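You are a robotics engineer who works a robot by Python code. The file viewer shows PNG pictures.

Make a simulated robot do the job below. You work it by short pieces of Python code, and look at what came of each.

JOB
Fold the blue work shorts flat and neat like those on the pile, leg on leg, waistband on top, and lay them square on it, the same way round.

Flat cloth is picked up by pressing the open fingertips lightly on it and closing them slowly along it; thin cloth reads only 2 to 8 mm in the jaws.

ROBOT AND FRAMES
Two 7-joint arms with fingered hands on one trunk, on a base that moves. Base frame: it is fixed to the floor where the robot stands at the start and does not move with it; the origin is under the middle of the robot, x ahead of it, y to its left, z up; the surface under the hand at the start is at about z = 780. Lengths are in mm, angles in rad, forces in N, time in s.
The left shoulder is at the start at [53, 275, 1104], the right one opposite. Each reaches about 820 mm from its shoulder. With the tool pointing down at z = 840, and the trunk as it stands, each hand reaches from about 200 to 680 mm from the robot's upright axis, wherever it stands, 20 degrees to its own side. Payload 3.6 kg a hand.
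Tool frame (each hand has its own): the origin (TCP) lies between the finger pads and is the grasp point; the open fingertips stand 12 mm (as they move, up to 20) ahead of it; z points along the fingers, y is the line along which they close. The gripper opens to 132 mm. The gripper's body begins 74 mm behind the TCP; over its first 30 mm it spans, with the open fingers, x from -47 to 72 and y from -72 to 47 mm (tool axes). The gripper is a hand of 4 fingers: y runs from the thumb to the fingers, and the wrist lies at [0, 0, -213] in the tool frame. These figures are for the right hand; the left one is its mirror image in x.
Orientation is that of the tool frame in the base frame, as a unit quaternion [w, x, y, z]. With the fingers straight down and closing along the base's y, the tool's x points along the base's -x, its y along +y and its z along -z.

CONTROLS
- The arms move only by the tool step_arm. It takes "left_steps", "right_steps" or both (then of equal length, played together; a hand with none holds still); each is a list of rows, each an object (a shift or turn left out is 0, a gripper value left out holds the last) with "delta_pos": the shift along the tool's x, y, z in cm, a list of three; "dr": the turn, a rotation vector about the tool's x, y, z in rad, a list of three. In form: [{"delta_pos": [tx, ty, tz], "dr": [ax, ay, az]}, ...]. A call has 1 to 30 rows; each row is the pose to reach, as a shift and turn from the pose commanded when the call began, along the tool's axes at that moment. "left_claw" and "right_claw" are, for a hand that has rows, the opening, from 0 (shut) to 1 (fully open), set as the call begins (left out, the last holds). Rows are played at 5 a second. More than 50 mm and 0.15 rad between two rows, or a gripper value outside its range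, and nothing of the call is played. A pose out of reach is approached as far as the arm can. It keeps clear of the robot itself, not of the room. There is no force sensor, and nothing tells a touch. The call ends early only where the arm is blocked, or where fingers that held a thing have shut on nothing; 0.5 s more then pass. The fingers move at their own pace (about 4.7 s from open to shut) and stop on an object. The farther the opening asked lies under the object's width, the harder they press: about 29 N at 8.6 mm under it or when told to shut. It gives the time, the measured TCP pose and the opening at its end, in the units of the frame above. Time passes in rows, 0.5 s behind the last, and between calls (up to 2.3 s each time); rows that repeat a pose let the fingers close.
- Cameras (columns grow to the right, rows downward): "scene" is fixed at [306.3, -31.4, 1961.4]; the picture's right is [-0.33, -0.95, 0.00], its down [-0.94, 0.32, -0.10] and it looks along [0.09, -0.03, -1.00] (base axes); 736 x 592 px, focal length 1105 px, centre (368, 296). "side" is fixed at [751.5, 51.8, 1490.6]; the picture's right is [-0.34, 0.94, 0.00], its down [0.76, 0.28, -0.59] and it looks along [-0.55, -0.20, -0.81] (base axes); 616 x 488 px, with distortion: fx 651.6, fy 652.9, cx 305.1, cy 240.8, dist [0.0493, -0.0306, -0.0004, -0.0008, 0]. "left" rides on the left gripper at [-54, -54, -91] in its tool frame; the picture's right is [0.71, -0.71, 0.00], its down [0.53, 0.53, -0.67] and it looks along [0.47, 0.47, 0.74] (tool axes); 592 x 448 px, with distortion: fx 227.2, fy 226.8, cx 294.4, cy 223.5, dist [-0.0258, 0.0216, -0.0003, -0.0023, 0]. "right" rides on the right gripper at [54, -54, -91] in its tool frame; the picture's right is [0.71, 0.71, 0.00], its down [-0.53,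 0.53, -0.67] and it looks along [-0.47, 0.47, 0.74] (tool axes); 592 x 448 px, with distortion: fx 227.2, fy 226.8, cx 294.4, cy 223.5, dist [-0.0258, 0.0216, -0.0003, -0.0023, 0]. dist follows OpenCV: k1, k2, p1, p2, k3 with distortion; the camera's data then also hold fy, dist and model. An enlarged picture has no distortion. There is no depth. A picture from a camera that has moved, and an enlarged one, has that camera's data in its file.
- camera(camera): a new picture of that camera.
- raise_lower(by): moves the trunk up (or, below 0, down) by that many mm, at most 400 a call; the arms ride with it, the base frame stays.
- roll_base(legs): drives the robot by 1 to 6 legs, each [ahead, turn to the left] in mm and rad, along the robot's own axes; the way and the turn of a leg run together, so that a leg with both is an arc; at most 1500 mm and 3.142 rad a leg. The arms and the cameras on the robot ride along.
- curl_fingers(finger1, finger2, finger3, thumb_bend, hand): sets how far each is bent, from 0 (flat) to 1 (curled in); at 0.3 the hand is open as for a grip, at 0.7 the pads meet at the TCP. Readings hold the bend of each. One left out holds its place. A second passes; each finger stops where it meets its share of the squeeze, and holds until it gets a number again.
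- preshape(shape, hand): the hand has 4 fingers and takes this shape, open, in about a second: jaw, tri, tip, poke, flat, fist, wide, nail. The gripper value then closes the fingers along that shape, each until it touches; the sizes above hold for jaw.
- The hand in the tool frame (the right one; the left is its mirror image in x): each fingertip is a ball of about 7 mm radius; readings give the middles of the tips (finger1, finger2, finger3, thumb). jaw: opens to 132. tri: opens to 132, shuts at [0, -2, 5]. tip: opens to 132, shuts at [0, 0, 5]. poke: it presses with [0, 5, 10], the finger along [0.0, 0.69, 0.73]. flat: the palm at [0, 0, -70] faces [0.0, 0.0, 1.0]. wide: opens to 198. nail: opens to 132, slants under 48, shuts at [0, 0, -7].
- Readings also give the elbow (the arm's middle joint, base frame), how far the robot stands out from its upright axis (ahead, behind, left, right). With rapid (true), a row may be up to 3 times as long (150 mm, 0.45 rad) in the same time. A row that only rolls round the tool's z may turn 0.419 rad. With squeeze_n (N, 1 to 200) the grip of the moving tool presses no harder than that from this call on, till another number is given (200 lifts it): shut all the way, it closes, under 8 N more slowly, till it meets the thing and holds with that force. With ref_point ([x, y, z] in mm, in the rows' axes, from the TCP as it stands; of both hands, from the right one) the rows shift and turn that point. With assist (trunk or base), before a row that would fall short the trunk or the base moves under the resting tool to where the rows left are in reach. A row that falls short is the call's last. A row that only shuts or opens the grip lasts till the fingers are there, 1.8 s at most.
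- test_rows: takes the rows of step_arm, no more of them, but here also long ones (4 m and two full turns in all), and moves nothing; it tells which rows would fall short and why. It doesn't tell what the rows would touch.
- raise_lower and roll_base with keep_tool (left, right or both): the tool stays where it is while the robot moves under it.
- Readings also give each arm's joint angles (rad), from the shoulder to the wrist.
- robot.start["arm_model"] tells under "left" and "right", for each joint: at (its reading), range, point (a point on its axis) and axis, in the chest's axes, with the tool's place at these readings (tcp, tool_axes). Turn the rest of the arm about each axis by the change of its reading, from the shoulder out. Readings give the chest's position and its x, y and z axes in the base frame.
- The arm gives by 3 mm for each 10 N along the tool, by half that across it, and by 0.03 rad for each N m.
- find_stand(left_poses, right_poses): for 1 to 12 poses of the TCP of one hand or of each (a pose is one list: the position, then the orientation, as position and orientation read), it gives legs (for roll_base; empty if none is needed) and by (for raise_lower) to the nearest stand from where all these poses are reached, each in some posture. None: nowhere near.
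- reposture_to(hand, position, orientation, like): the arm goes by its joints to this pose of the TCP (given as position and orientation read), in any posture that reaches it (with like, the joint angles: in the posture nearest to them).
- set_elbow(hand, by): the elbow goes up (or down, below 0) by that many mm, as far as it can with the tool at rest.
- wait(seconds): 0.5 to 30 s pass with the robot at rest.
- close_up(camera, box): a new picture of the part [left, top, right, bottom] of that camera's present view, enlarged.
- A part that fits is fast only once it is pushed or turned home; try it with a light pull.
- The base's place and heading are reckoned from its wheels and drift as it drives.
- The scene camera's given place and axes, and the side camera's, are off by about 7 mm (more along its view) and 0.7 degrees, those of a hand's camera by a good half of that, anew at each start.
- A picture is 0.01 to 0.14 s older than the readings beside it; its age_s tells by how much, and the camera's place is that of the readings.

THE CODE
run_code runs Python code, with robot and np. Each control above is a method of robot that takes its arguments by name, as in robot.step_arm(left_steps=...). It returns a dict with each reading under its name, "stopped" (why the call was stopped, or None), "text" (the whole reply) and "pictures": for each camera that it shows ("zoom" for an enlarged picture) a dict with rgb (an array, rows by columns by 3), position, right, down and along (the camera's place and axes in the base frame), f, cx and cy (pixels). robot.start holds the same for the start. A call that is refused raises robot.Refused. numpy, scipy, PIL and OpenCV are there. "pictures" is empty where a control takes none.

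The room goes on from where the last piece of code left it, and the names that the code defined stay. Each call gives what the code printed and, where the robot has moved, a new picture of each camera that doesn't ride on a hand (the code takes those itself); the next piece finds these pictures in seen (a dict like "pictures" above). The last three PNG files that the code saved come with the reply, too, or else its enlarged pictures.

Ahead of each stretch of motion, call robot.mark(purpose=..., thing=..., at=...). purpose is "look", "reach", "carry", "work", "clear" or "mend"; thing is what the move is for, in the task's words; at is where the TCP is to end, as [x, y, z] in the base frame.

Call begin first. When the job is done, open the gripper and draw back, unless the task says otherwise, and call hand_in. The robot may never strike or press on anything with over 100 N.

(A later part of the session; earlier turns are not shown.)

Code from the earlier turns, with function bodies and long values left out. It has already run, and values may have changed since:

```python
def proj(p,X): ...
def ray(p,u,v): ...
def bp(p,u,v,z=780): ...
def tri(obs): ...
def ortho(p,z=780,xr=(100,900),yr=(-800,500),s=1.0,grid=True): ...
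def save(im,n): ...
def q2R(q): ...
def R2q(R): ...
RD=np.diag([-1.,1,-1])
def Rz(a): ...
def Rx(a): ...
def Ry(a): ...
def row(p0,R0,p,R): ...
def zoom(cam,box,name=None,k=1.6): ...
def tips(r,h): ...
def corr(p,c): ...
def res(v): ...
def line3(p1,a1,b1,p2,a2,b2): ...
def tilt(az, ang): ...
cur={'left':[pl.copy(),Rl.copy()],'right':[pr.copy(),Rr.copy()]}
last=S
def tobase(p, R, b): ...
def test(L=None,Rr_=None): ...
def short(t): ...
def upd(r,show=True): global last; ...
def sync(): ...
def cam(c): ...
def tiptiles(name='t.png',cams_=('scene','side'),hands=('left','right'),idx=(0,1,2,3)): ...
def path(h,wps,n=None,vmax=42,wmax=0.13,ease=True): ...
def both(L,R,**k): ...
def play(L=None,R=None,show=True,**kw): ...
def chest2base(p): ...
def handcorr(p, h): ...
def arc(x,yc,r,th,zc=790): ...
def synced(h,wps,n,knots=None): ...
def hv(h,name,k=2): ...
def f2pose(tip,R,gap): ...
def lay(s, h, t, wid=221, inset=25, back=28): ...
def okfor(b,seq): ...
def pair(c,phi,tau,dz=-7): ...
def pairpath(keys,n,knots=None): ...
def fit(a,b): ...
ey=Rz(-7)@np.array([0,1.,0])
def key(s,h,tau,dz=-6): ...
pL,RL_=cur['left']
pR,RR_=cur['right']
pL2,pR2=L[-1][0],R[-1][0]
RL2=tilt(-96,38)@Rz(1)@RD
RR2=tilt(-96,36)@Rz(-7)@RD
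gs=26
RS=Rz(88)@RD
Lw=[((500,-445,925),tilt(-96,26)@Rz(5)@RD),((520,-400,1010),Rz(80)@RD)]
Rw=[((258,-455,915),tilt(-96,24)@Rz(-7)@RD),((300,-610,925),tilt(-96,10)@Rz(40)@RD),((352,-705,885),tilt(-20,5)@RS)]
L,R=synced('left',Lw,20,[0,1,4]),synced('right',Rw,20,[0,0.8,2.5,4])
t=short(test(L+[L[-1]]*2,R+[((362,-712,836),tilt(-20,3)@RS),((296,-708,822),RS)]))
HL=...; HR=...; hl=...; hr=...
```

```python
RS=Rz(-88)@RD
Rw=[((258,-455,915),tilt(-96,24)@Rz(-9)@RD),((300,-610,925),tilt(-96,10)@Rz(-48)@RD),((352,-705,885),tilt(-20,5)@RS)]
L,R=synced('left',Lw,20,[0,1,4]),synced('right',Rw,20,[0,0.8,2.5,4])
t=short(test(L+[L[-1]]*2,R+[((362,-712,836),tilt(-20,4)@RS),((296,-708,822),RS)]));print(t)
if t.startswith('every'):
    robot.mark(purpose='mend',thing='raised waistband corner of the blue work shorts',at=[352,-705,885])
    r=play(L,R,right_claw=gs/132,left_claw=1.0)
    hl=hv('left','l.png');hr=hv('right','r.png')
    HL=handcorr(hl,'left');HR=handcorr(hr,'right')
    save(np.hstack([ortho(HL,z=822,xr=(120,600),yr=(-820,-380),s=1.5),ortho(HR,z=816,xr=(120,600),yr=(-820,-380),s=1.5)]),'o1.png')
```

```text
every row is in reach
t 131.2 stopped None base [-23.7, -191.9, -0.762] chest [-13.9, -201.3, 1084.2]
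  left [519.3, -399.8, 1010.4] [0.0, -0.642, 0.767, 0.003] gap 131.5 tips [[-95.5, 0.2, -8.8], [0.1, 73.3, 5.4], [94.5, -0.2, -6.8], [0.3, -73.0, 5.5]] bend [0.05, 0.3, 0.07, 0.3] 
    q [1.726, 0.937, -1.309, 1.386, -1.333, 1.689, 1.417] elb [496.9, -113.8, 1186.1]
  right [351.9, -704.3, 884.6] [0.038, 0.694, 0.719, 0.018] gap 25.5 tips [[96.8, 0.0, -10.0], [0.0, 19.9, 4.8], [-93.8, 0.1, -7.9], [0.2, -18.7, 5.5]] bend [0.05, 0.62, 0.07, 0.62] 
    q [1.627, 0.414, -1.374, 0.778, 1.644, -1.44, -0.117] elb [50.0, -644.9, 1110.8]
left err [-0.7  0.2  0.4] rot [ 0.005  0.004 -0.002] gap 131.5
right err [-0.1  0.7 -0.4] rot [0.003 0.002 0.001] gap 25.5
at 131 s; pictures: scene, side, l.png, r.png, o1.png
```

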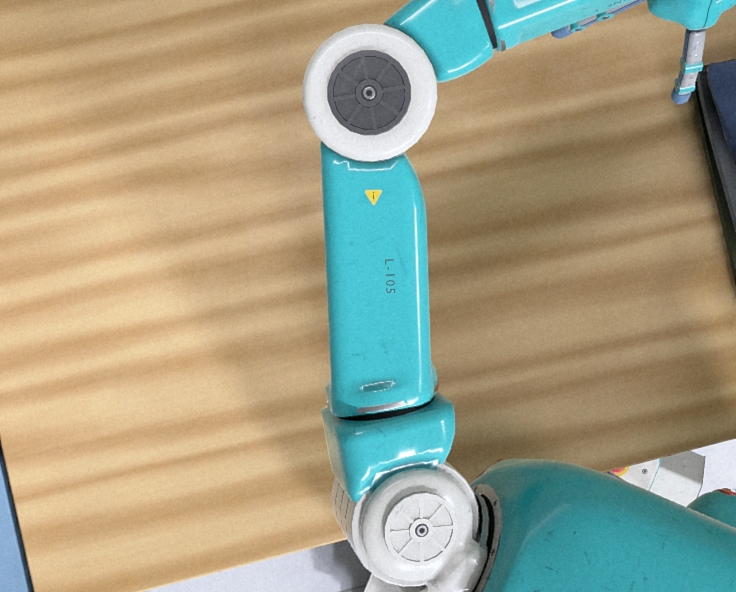

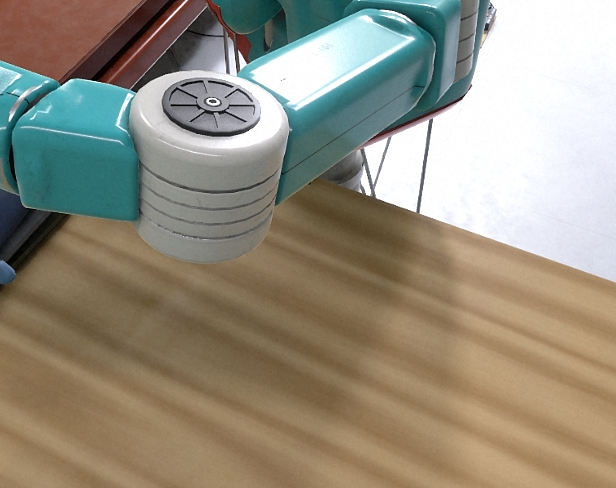

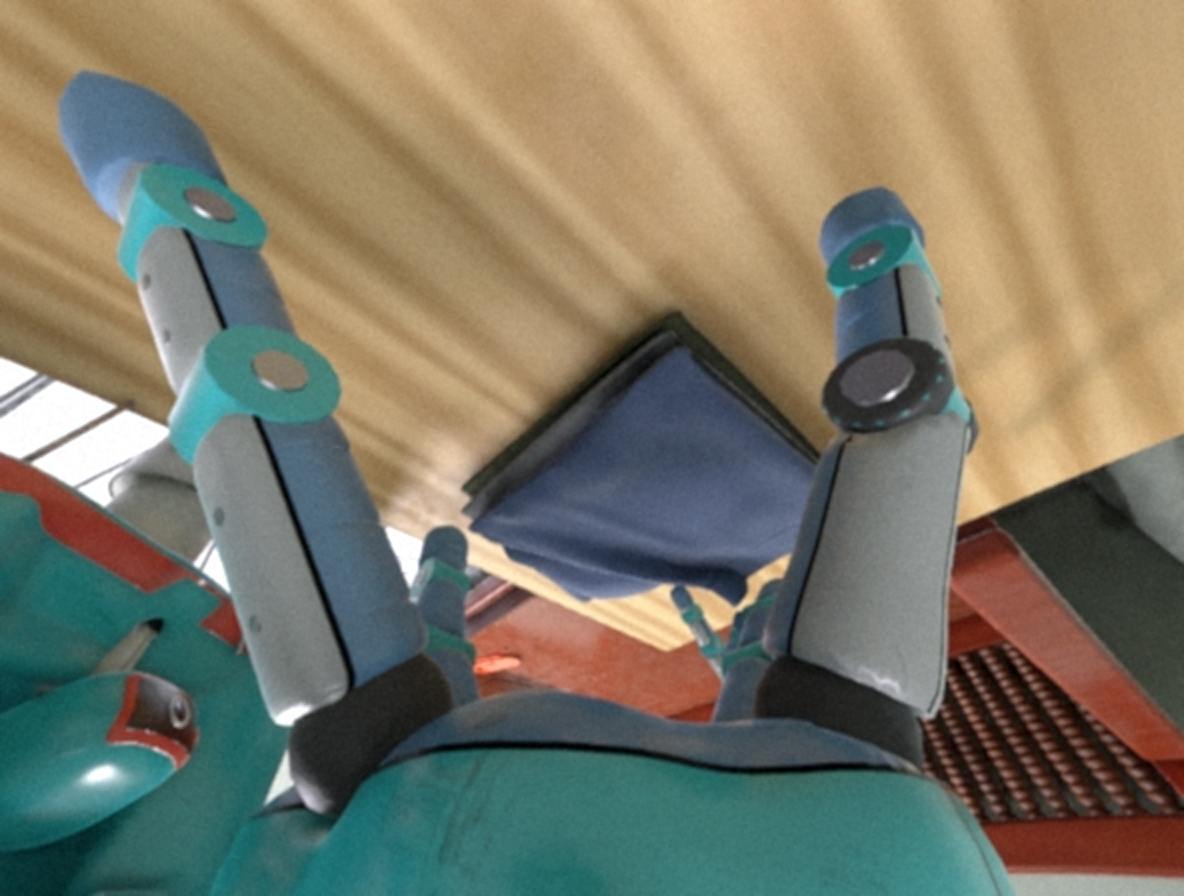

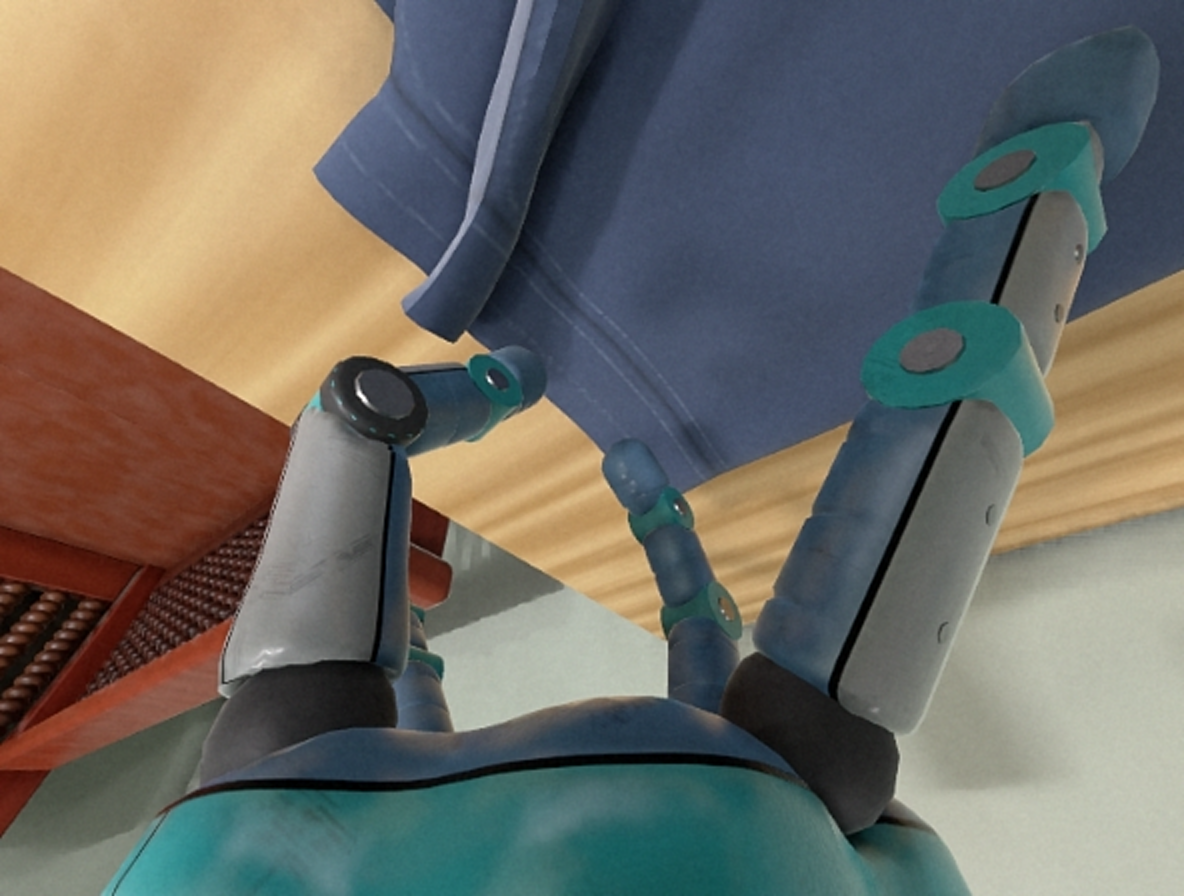

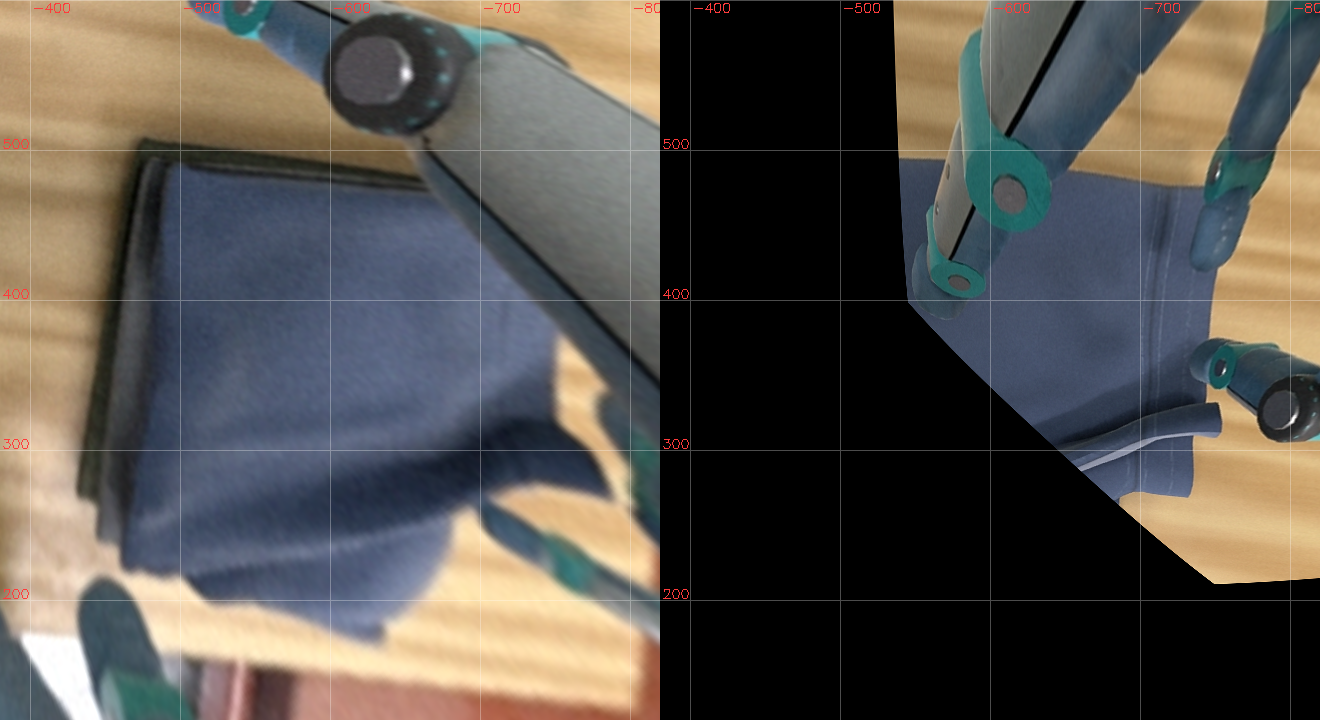

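```python
hl=hv('left','l.png');hr=hv('right','r.png');HL=handcorr(hl,'left');HR=handcorr(hr,'right')
save(np.hstack([ortho(HL,z=822,xr=(120,600),yr=(-820,-380),s=1.5),ortho(HR,z=816,xr=(120,600),yr=(-820,-380),s=1.5)]),'o1.png')
print(cur)
print({k:v for k,v in last.items() if k not in ('text','pictures')})
```

```text
{'left': [array([ 520., -400., 1010.]), array([[-0.174, -0.985, -0.   ],
       [-0.985,  0.174,  0.   ],
       [-0.   ,  0.   , -1.   ]])], 'right': [array([ 352., -705.,  885.]), array([[-0.034,  0.996,  0.082],
       [ 0.999,  0.036, -0.03 ],
       [-0.033,  0.081, -0.996]])]}
{'stopped': None, 't': 131.2, 'left_position': [519.3, -399.8, 1010.4], 'left_orientation': [0.0, -0.642, 0.767, 0.003], 'left_finger_gap': 131.5, 'left_shape': 'tip', 'left_bend': [0.05, 0.3, 0.07, 0.3], 'left_fingertips': [[-95.5, 0.2, -8.8], [0.1, 73.3, 5.4], [94.5, -0.2, -6.8], [0.3, -73.0, 5.5]], 'left_joint angles': [1.726, 0.937, -1.309, 1.386, -1.333, 1.689, 1.417], 'left_elbow': [496.9, -113.8, 1186.1], 'right_position': [351.9, -704.3, 884.6], 'right_orientation': [0.038, 0.694, 0.719, 0.018], 'right_finger_gap': 25.5, 'right_shape': 'tip', 'right_bend': [0.05, 0.62, 0.07, 0.62], 'right_fingertips': [[96.8, 0.0, -10.0], [0.0, 19.9, 4.8], [-93.8, 0.1, -7.9], [0.2, -18.7, 5.5]], 'right_joint angles': [1.627, 0.414, -1.374, 0.778, 1.644, -1.44, -0.117], 'right_elbow': [50.0, -644.9, 1110.8], "left joints allow a turn about the tool's z of": [4.363, -1.571], "right joints allow a turn about the tool's z of": [3.142, -2.793], 'trunk travel left (down, up)': [-363.0, 313.0], 'robot x, y, heading': [-23.7, -191.9, -0.762], 'stands out': [710.0, 250.0, 490.0, 350.0], 'chest position': [-13.9, -201.3, 1084.2], 'chest axes': [[0.7201, -0.6915, -0.0574], [0.6927, 0.7212, -0.0001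], [0.0415, -0.0397, 0.9984]]}
at 131 s; pictures: l.png, r.png, o1.png
```

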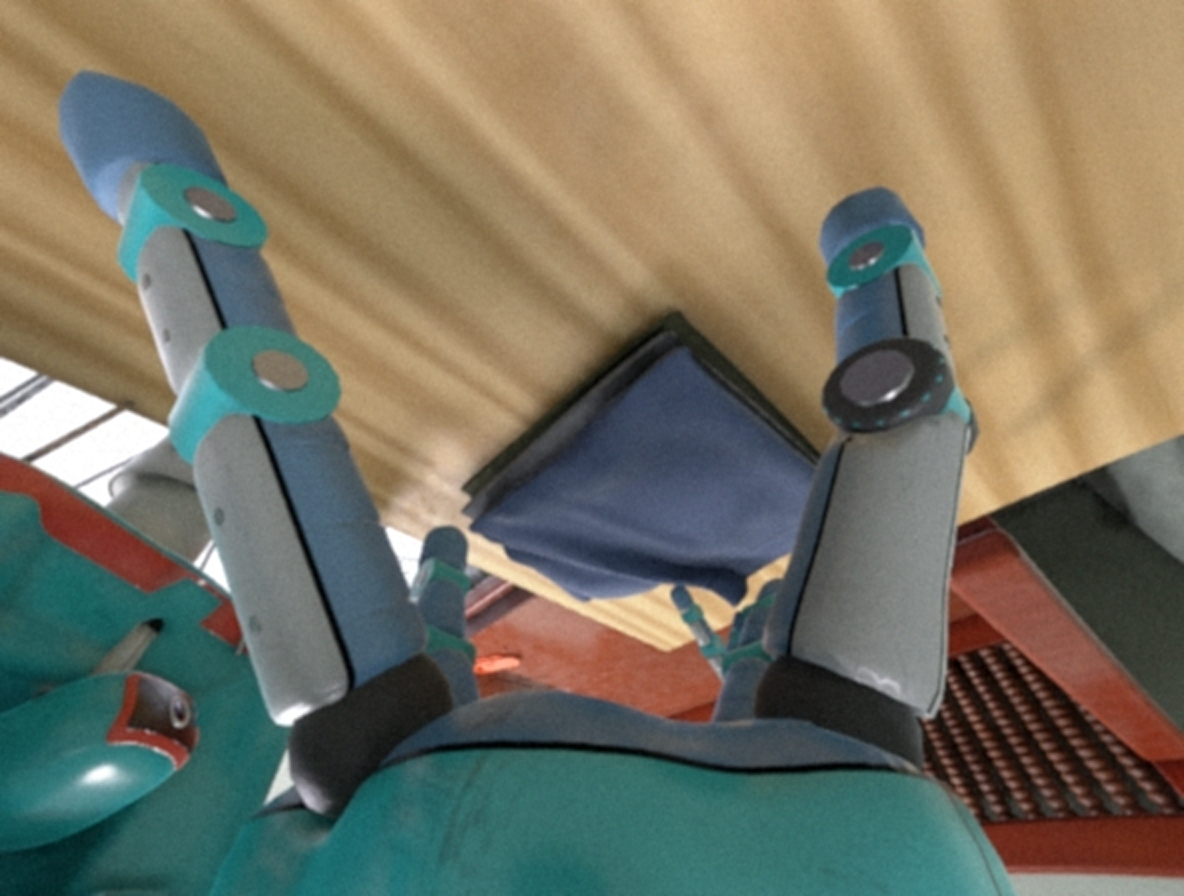

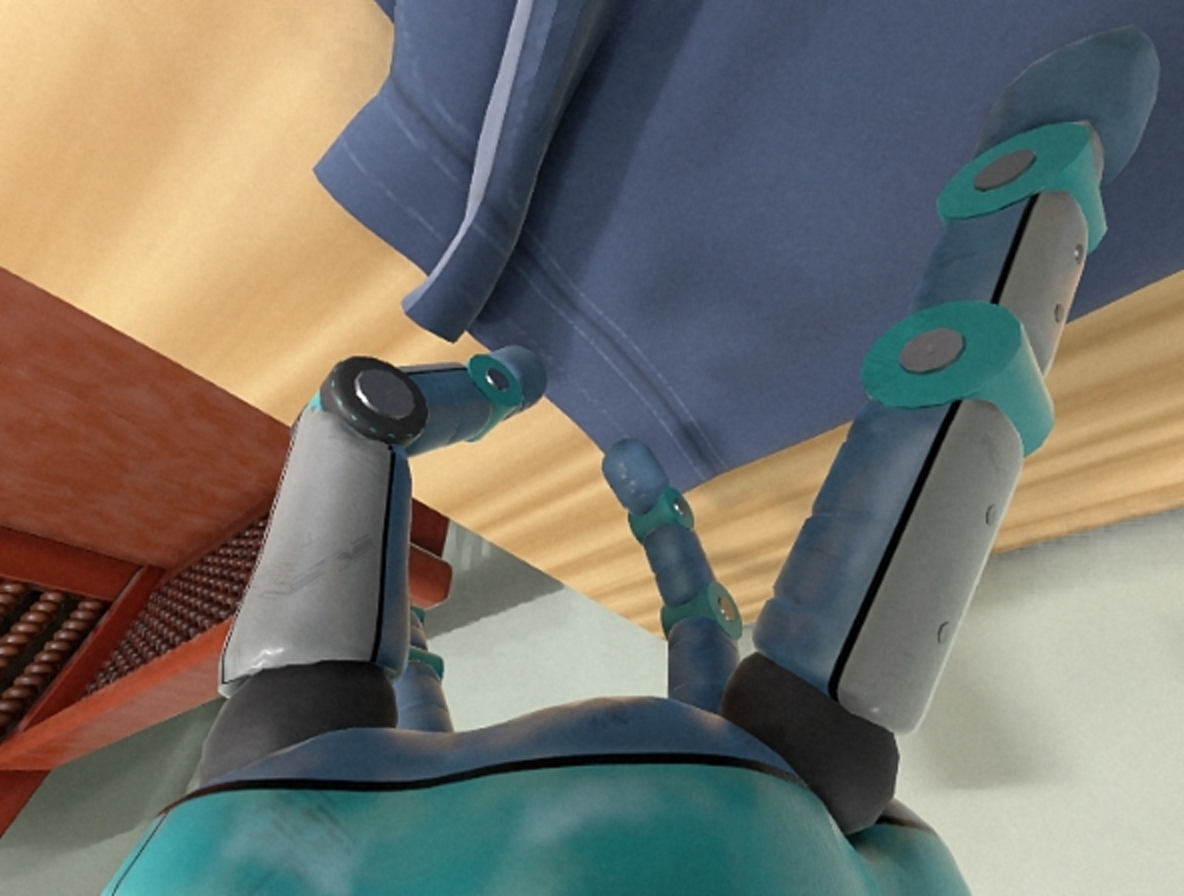

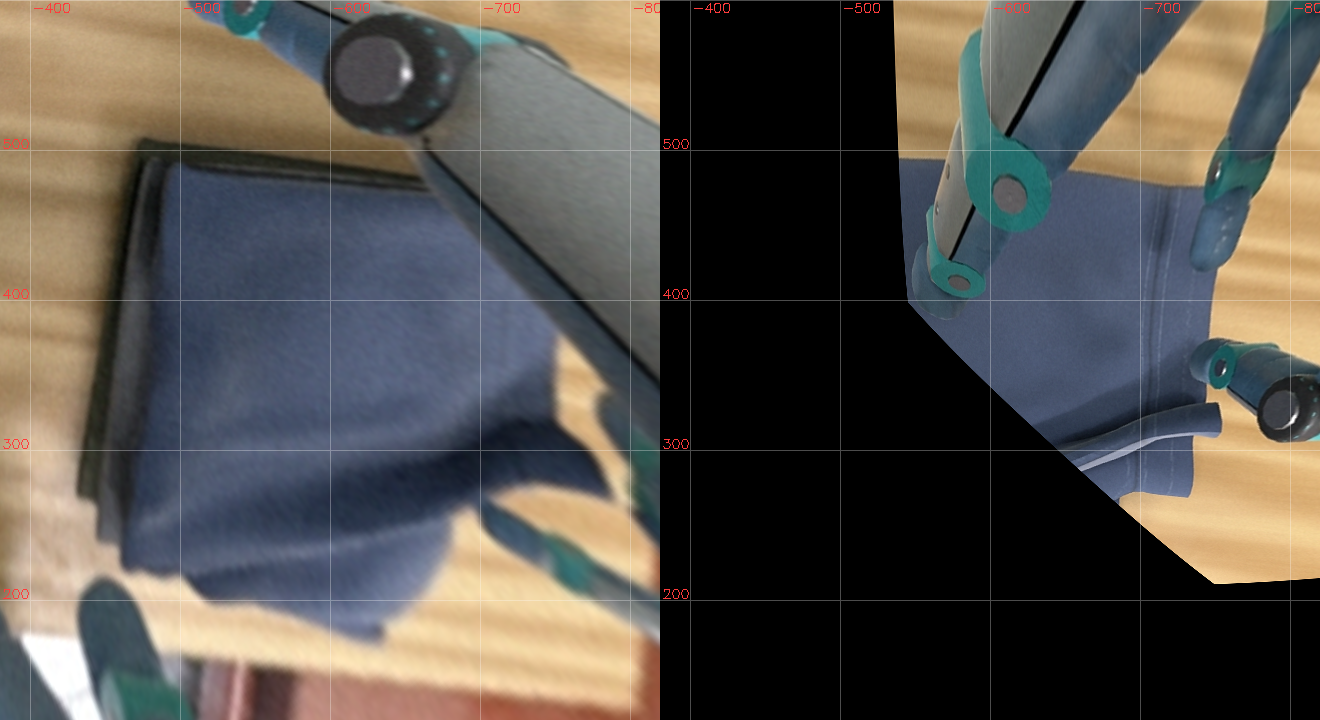

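```python
robot.mark(purpose='mend',thing='upright waistband corner of the blue work shorts',at=[296,-712,834])
R1=tilt(-20,4)@RS
W=path('right',[((360,-710,850),R1),((350,-712,837),R1),((325,-712,835),R1),((296,-712,834),R1)],vmax=16)
print(len(W)); print(short(test(None,W)))
r=play(R=W)
print(tips(r,'right').round(0))
hl=hv('left','l.png');hr=hv('right','r.png')
```

```text
8
every row is in reach
t 133.2 stopped None base [-23.7, -191.9, -0.762] chest [-14.1, -201.3, 1085.7]
  left [519.3, -400.0, 1010.3] [0.001, -0.642, 0.767, 0.002] gap 131.5 tips [[-95.5, 0.2, -8.8], [0.1, 73.3, 5.4], [94.5, -0.2, -6.8], [0.3, -73.0, 5.5]] bend [0.05, 0.3, 0.07, 0.3] 
    q [1.723, 0.935, -1.309, 1.388, -1.335, 1.686, 1.415] elb [496.9, -113.8, 1186.1]
  right [296.0, -711.3, 833.6] [0.034, 0.694, 0.719, 0.017] gap 25.5 tips [[96.8, 0.0, -10.0], [0.0, 19.9, 4.8], [-93.8, 0.1, -7.9], [0.2, -18.7, 5.5]] bend [0.05, 0.62, 0.07, 0.62] 
    q [1.51, 0.614, -1.422, 1.138, 1.6, -1.335, 0.019] elb [-5.9, -691.0, 1093.0]
right err [ 0.   0.7 -0.4] rot [ 0.001 -0.007  0.001] gap 25.5
[[ 292. -614.  841.]
 [ 316. -711.  830.]
 [ 299. -805.  844.]
 [ 278. -712.  827.]]
at 133 s; pictures: scene, side, l.png, r.png
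```

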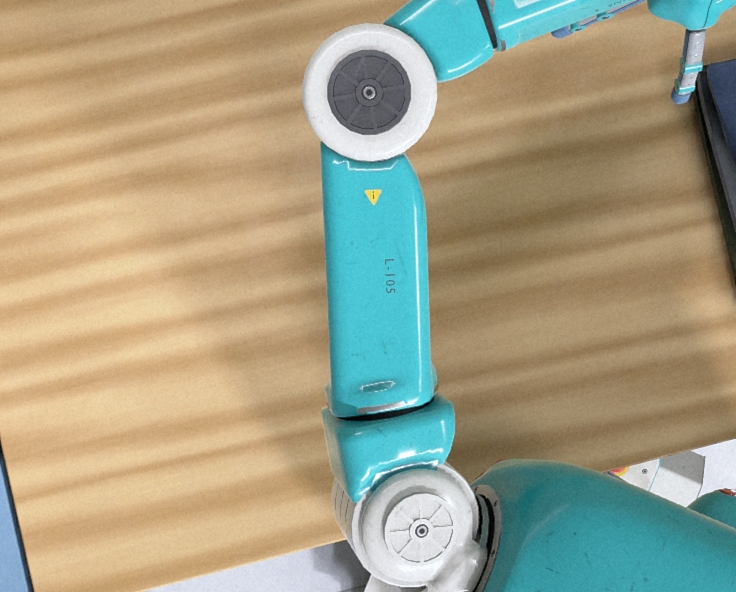

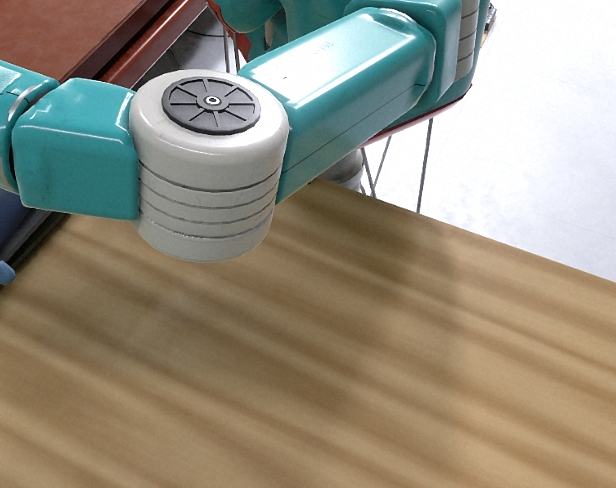

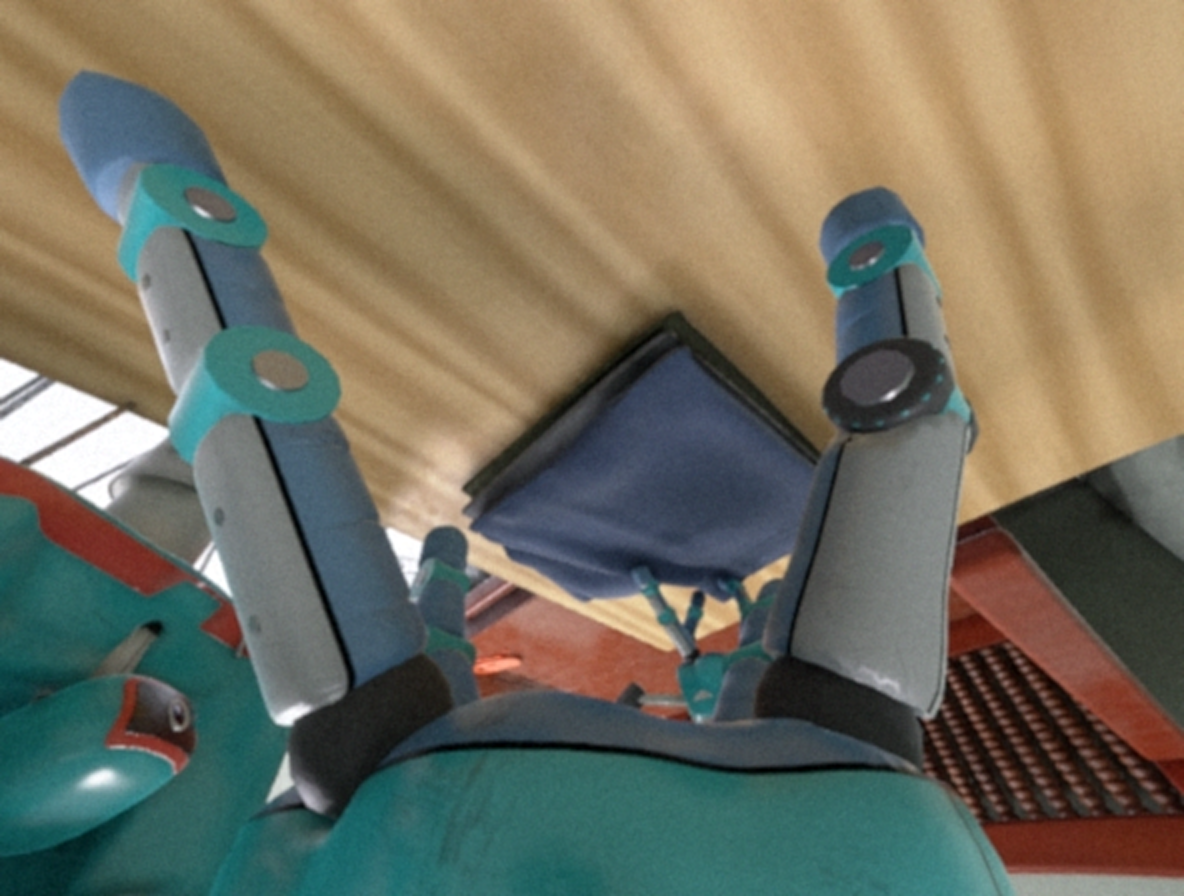

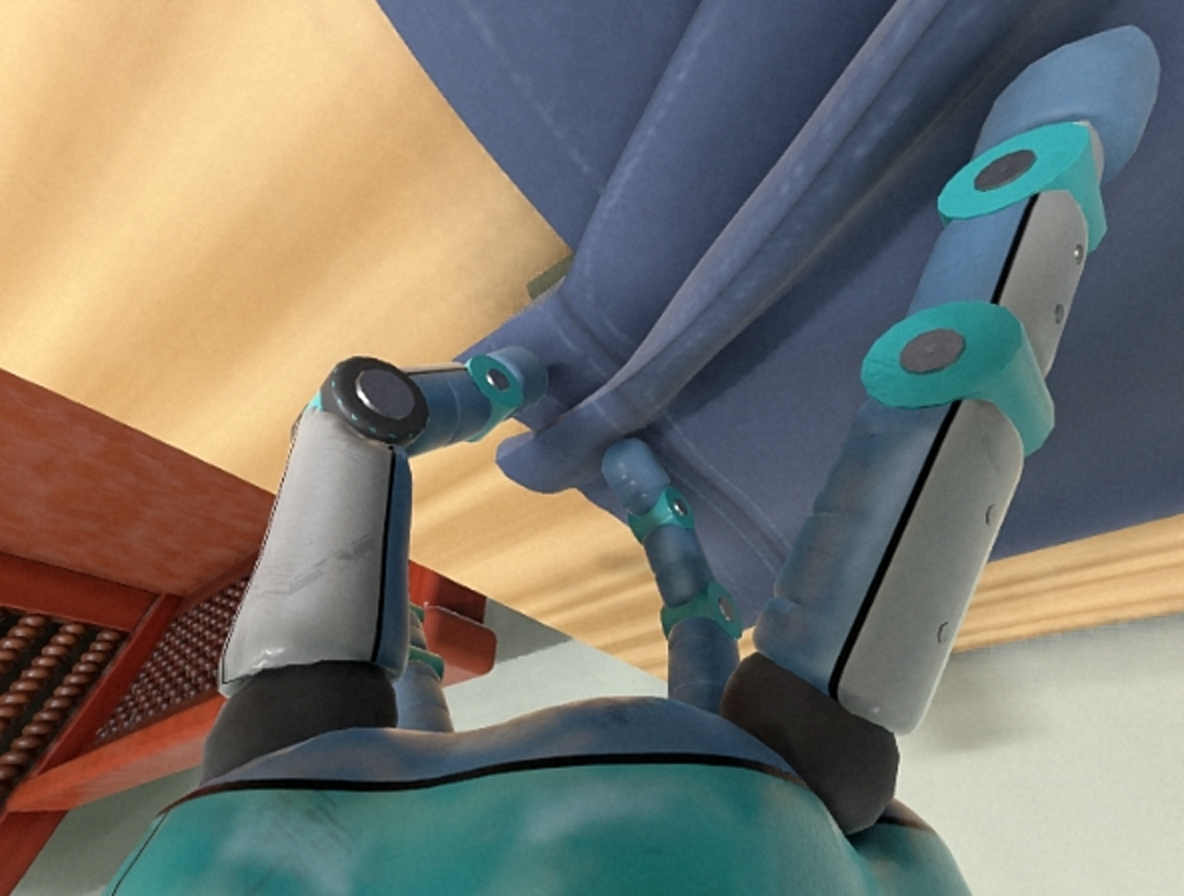

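```python
zr=zoom('right',[200,60,440,300],'zr.png',1)
zl=zoom('left',[240,240,400,340],'zl.png',1)
HL=handcorr(hl,'left');HR=handcorr(hr,'right')
save(np.hstack([ortho(HL,z=822,xr=(120,600),yr=(-820,-380),s=1.5),ortho(HR,z=818,xr=(200,400),yr=(-800,-600),s=3.6)]),'o1.png')
```

```text
at 133 s; pictures: zr.png, zl.png, o1.png
```

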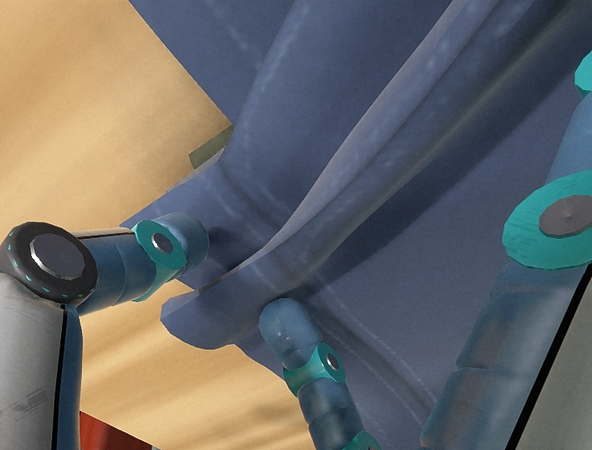

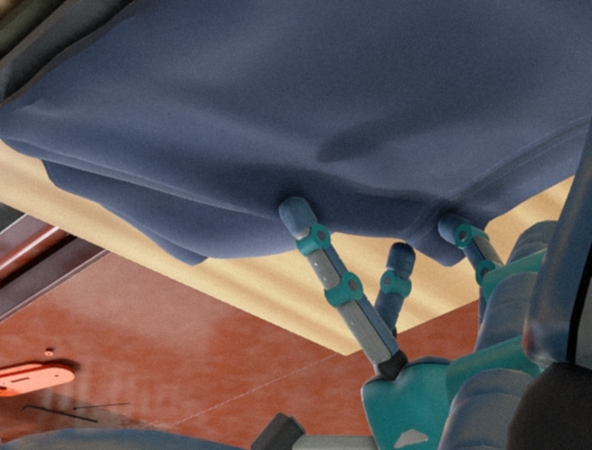

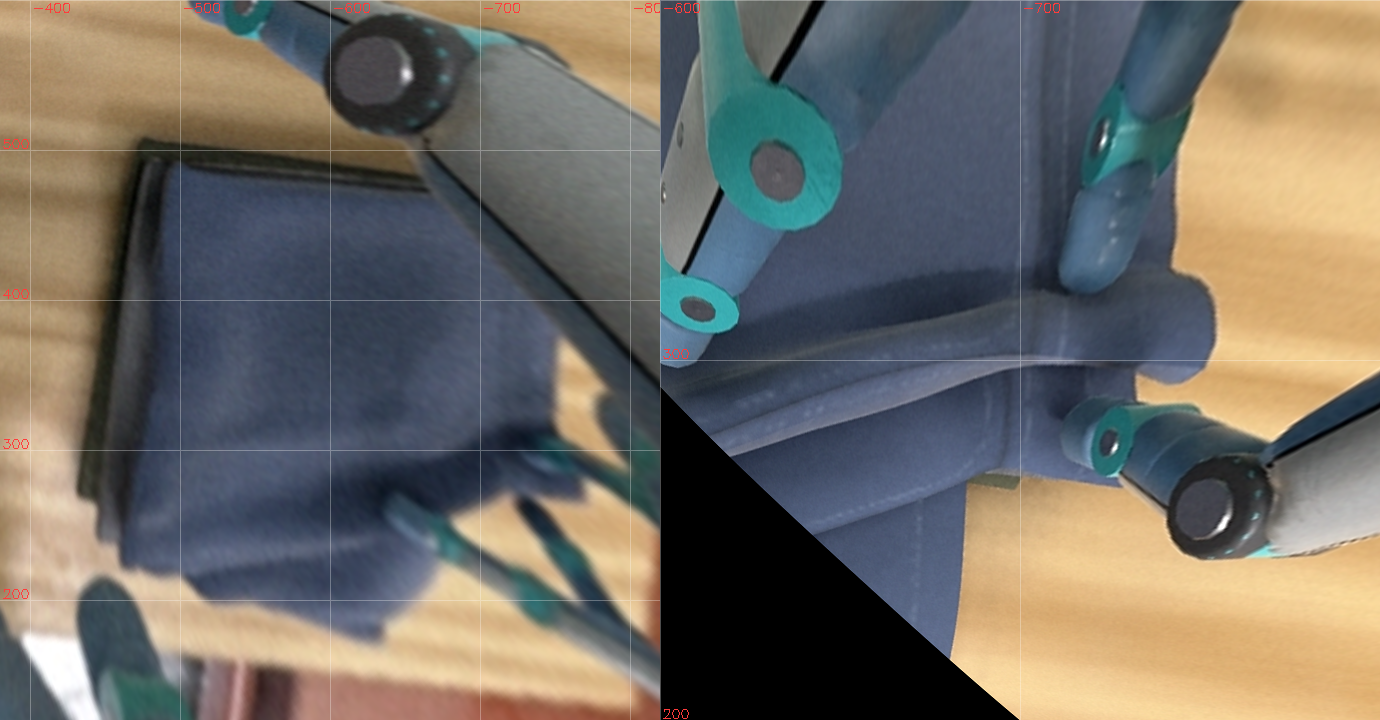

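```python
zr=zoom('right',[230,160,350,280],'zr.png',1.6)
zl=zoom('left',[330,270,390,320],'zl.png',1.6)
print(zr['rgb'].shape,zl['rgb'].shape)
ZR=handcorr(zr,'right');ZL=handcorr(zl,'left')
T=tips(last,'right')
print(proj(ZR,T)*1.6);print(proj(ZL,T)*1.6)
```

```text
(450, 592, 3) (450, 592, 3)
[[1886.114 -630.874]
 [ 621.002  409.566]
 [ -99.088  813.841]
 [ 316.805  161.793]]
[[-123.435  161.233]
 [ 474.712  236.53 ]
 [ 828.767  549.383]
 [ 296.415  331.07 ]]
at 133 s; pictures: zr.png, zl.png
```

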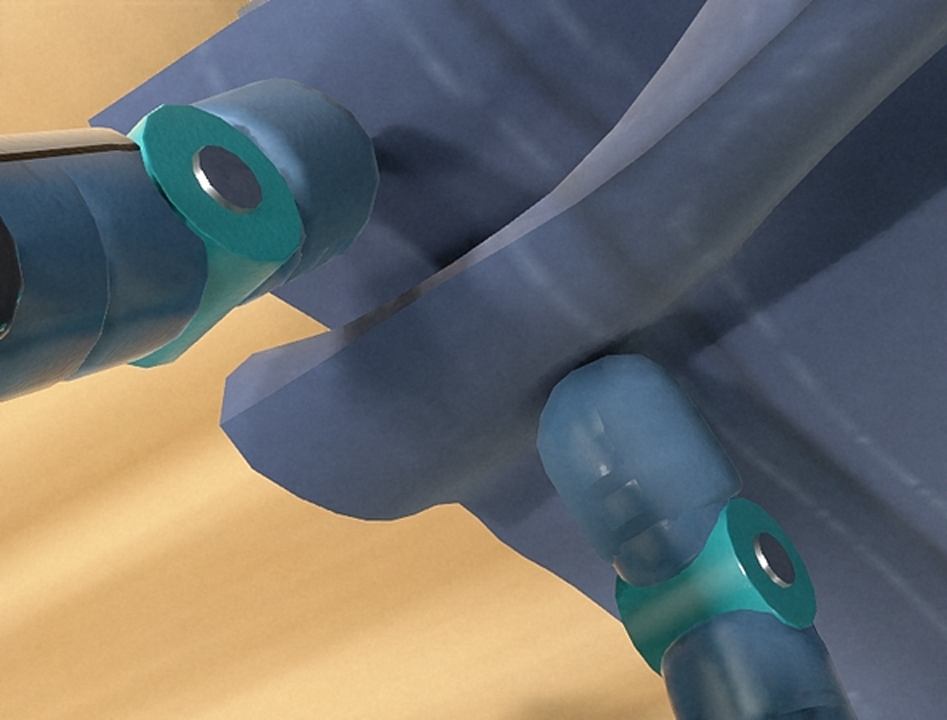

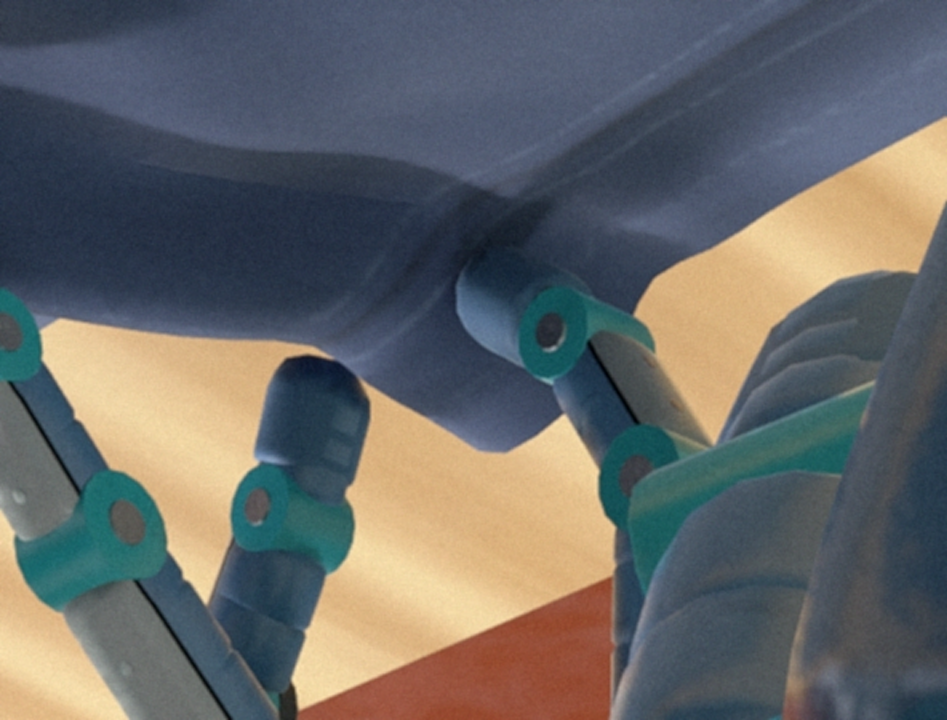

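```python
k=1.6
for (a,b),(c,d),n in [((222,425),(490,450),'corner'),((458,503),(655,275),'base at waist edge'),((545,235),(325,335),'seam top'),((690,290),(500,200),'seam base')]:
    X,e=tri([(ZR,a/k,b/k),(ZL,(c-22)/k,(d-58)/k)]); print(n,X.round(0),np.round(e,1))
print(bp(ZR,90/k,122/k,812),bp(ZR,90/k,122/k,818))
```

```text
corner [ 289. -736.  834.] [0.2 0.2]
base at waist edge [ 324. -740.  820.] [0.1 0.1]
seam top [ 293. -700.  831.] [1.8 1.8]
seam base [ 322. -706.  817.] [3.1 3.1]
[ 266.693 -732.542  812.   ] [ 264.963 -728.298  818.   ]
at 133 s; pictures: none, as the robot has not moved
```

```python
robot.mark(purpose='mend',thing='crease at the waistband corner of the blue work shorts',at=[293,-711,822])
R2=tilt(-90,6)@Rz(-84)@RD
W=path('right',[((294,-711,829),R2),((293,-711,823),R2)],n=4)
print(short(test(None,W)))
r=play(R=W,show=False)
print(tips(r,'right').round(0))
hr=hv('right','r.png');zl=zoom('left',[240,240,400,340],'zl.png',1.6)
```

```text
every row is in reach
right err [-0.2  0.3  0.8] rot [-0.003  0.     0.003] gap 25.8
[[ 282. -614.  823.]
 [ 313. -709.  819.]
 [ 303. -803.  842.]
 [ 274. -713.  819.]]
at 135 s; pictures: scene, side, r.png, zl.png
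```

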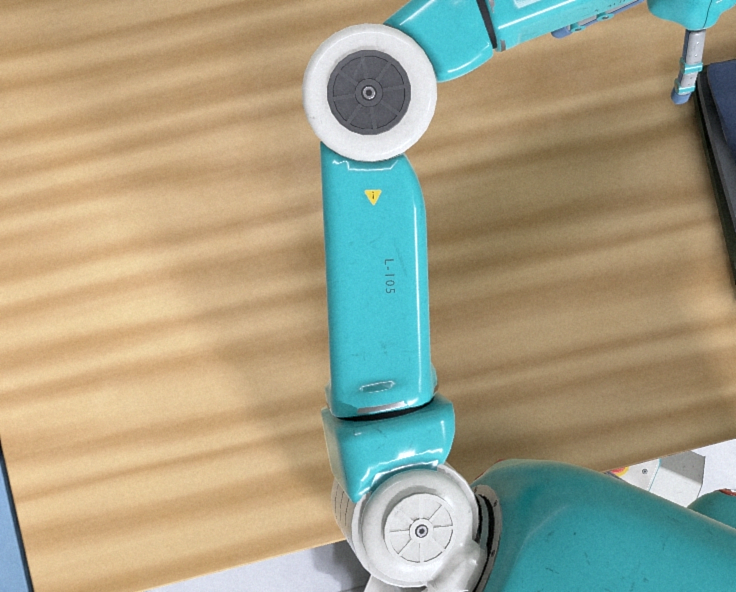

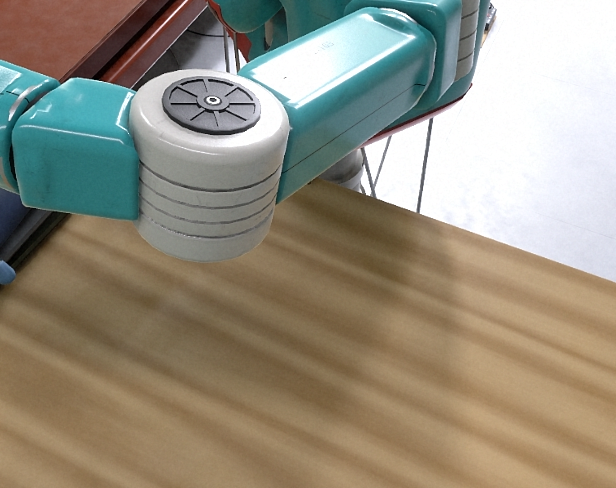

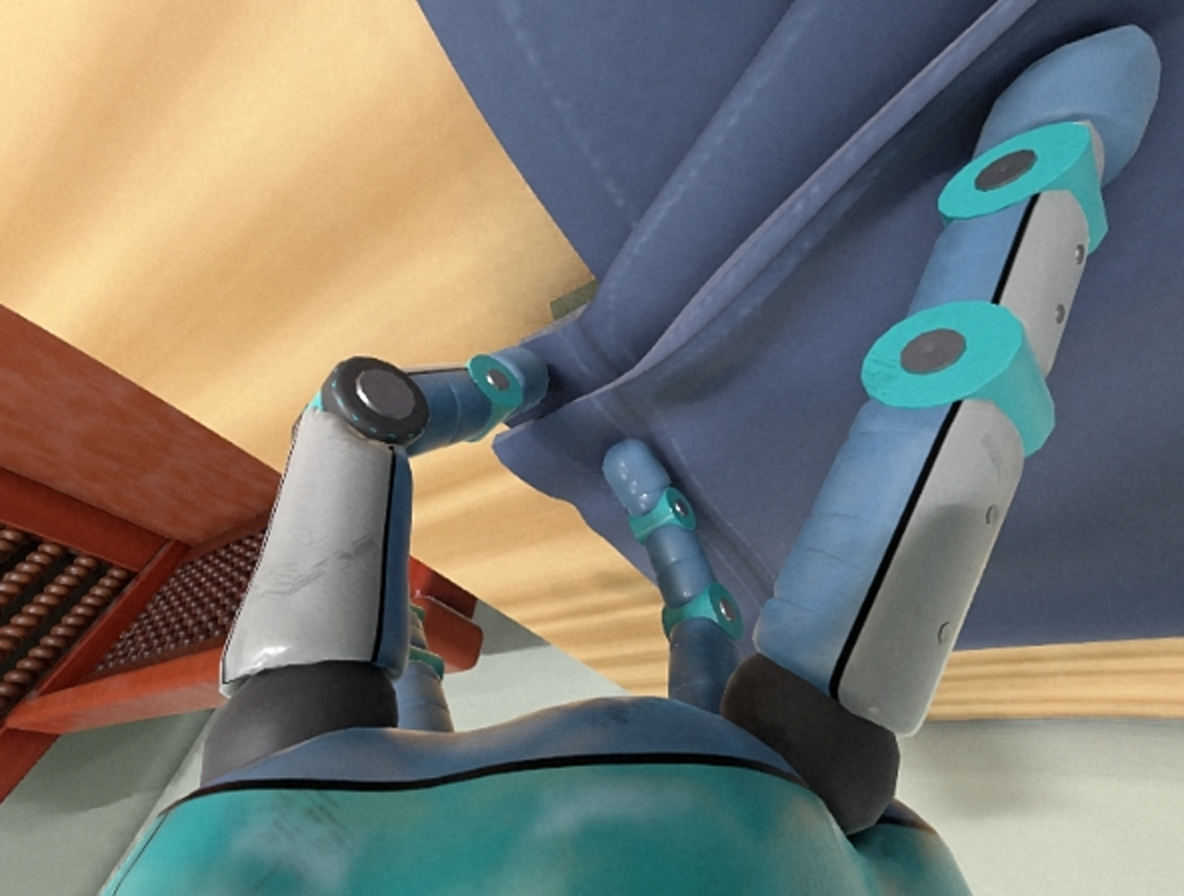

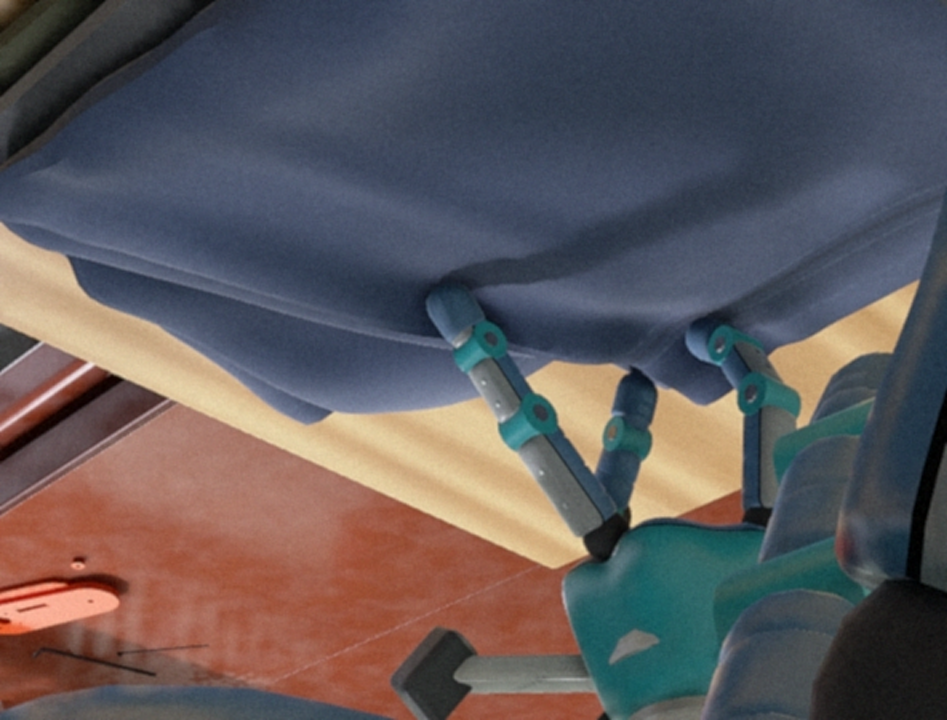

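```python
R2=tilt(-90,7)@Rz(-84)@RD
p=np.array([291.5,-711,819.5])
r=play(R=[(np.array([292,-711,821.]),R2)]+[(p,R2)]*6,show=False)
print(tips(r,'right').round(0))
hr0=hv('right','r0.png')
W=path('right',[((292,-711,835),R2),((298,-706,875),R2)],vmax=20)
r=play(R=W,show=False)
hr=hv('right','r.png');zl=zoom('left',[240,240,400,340],'zl.png',1.6)
```

```text
right err [1.4 0.6 3.3] rot [-0.001 -0.008  0.002] gap 25.8
[[ 283. -615.  821.]
 [ 313. -709.  818.]
 [ 303. -802.  842.]
 [ 274. -713.  817.]]
right err [0.  0.1 0.3] rot [-0.004  0.001  0.002] gap 25.8
at 138 s; pictures: scene, side, r0.png, r.png, zl.png
```

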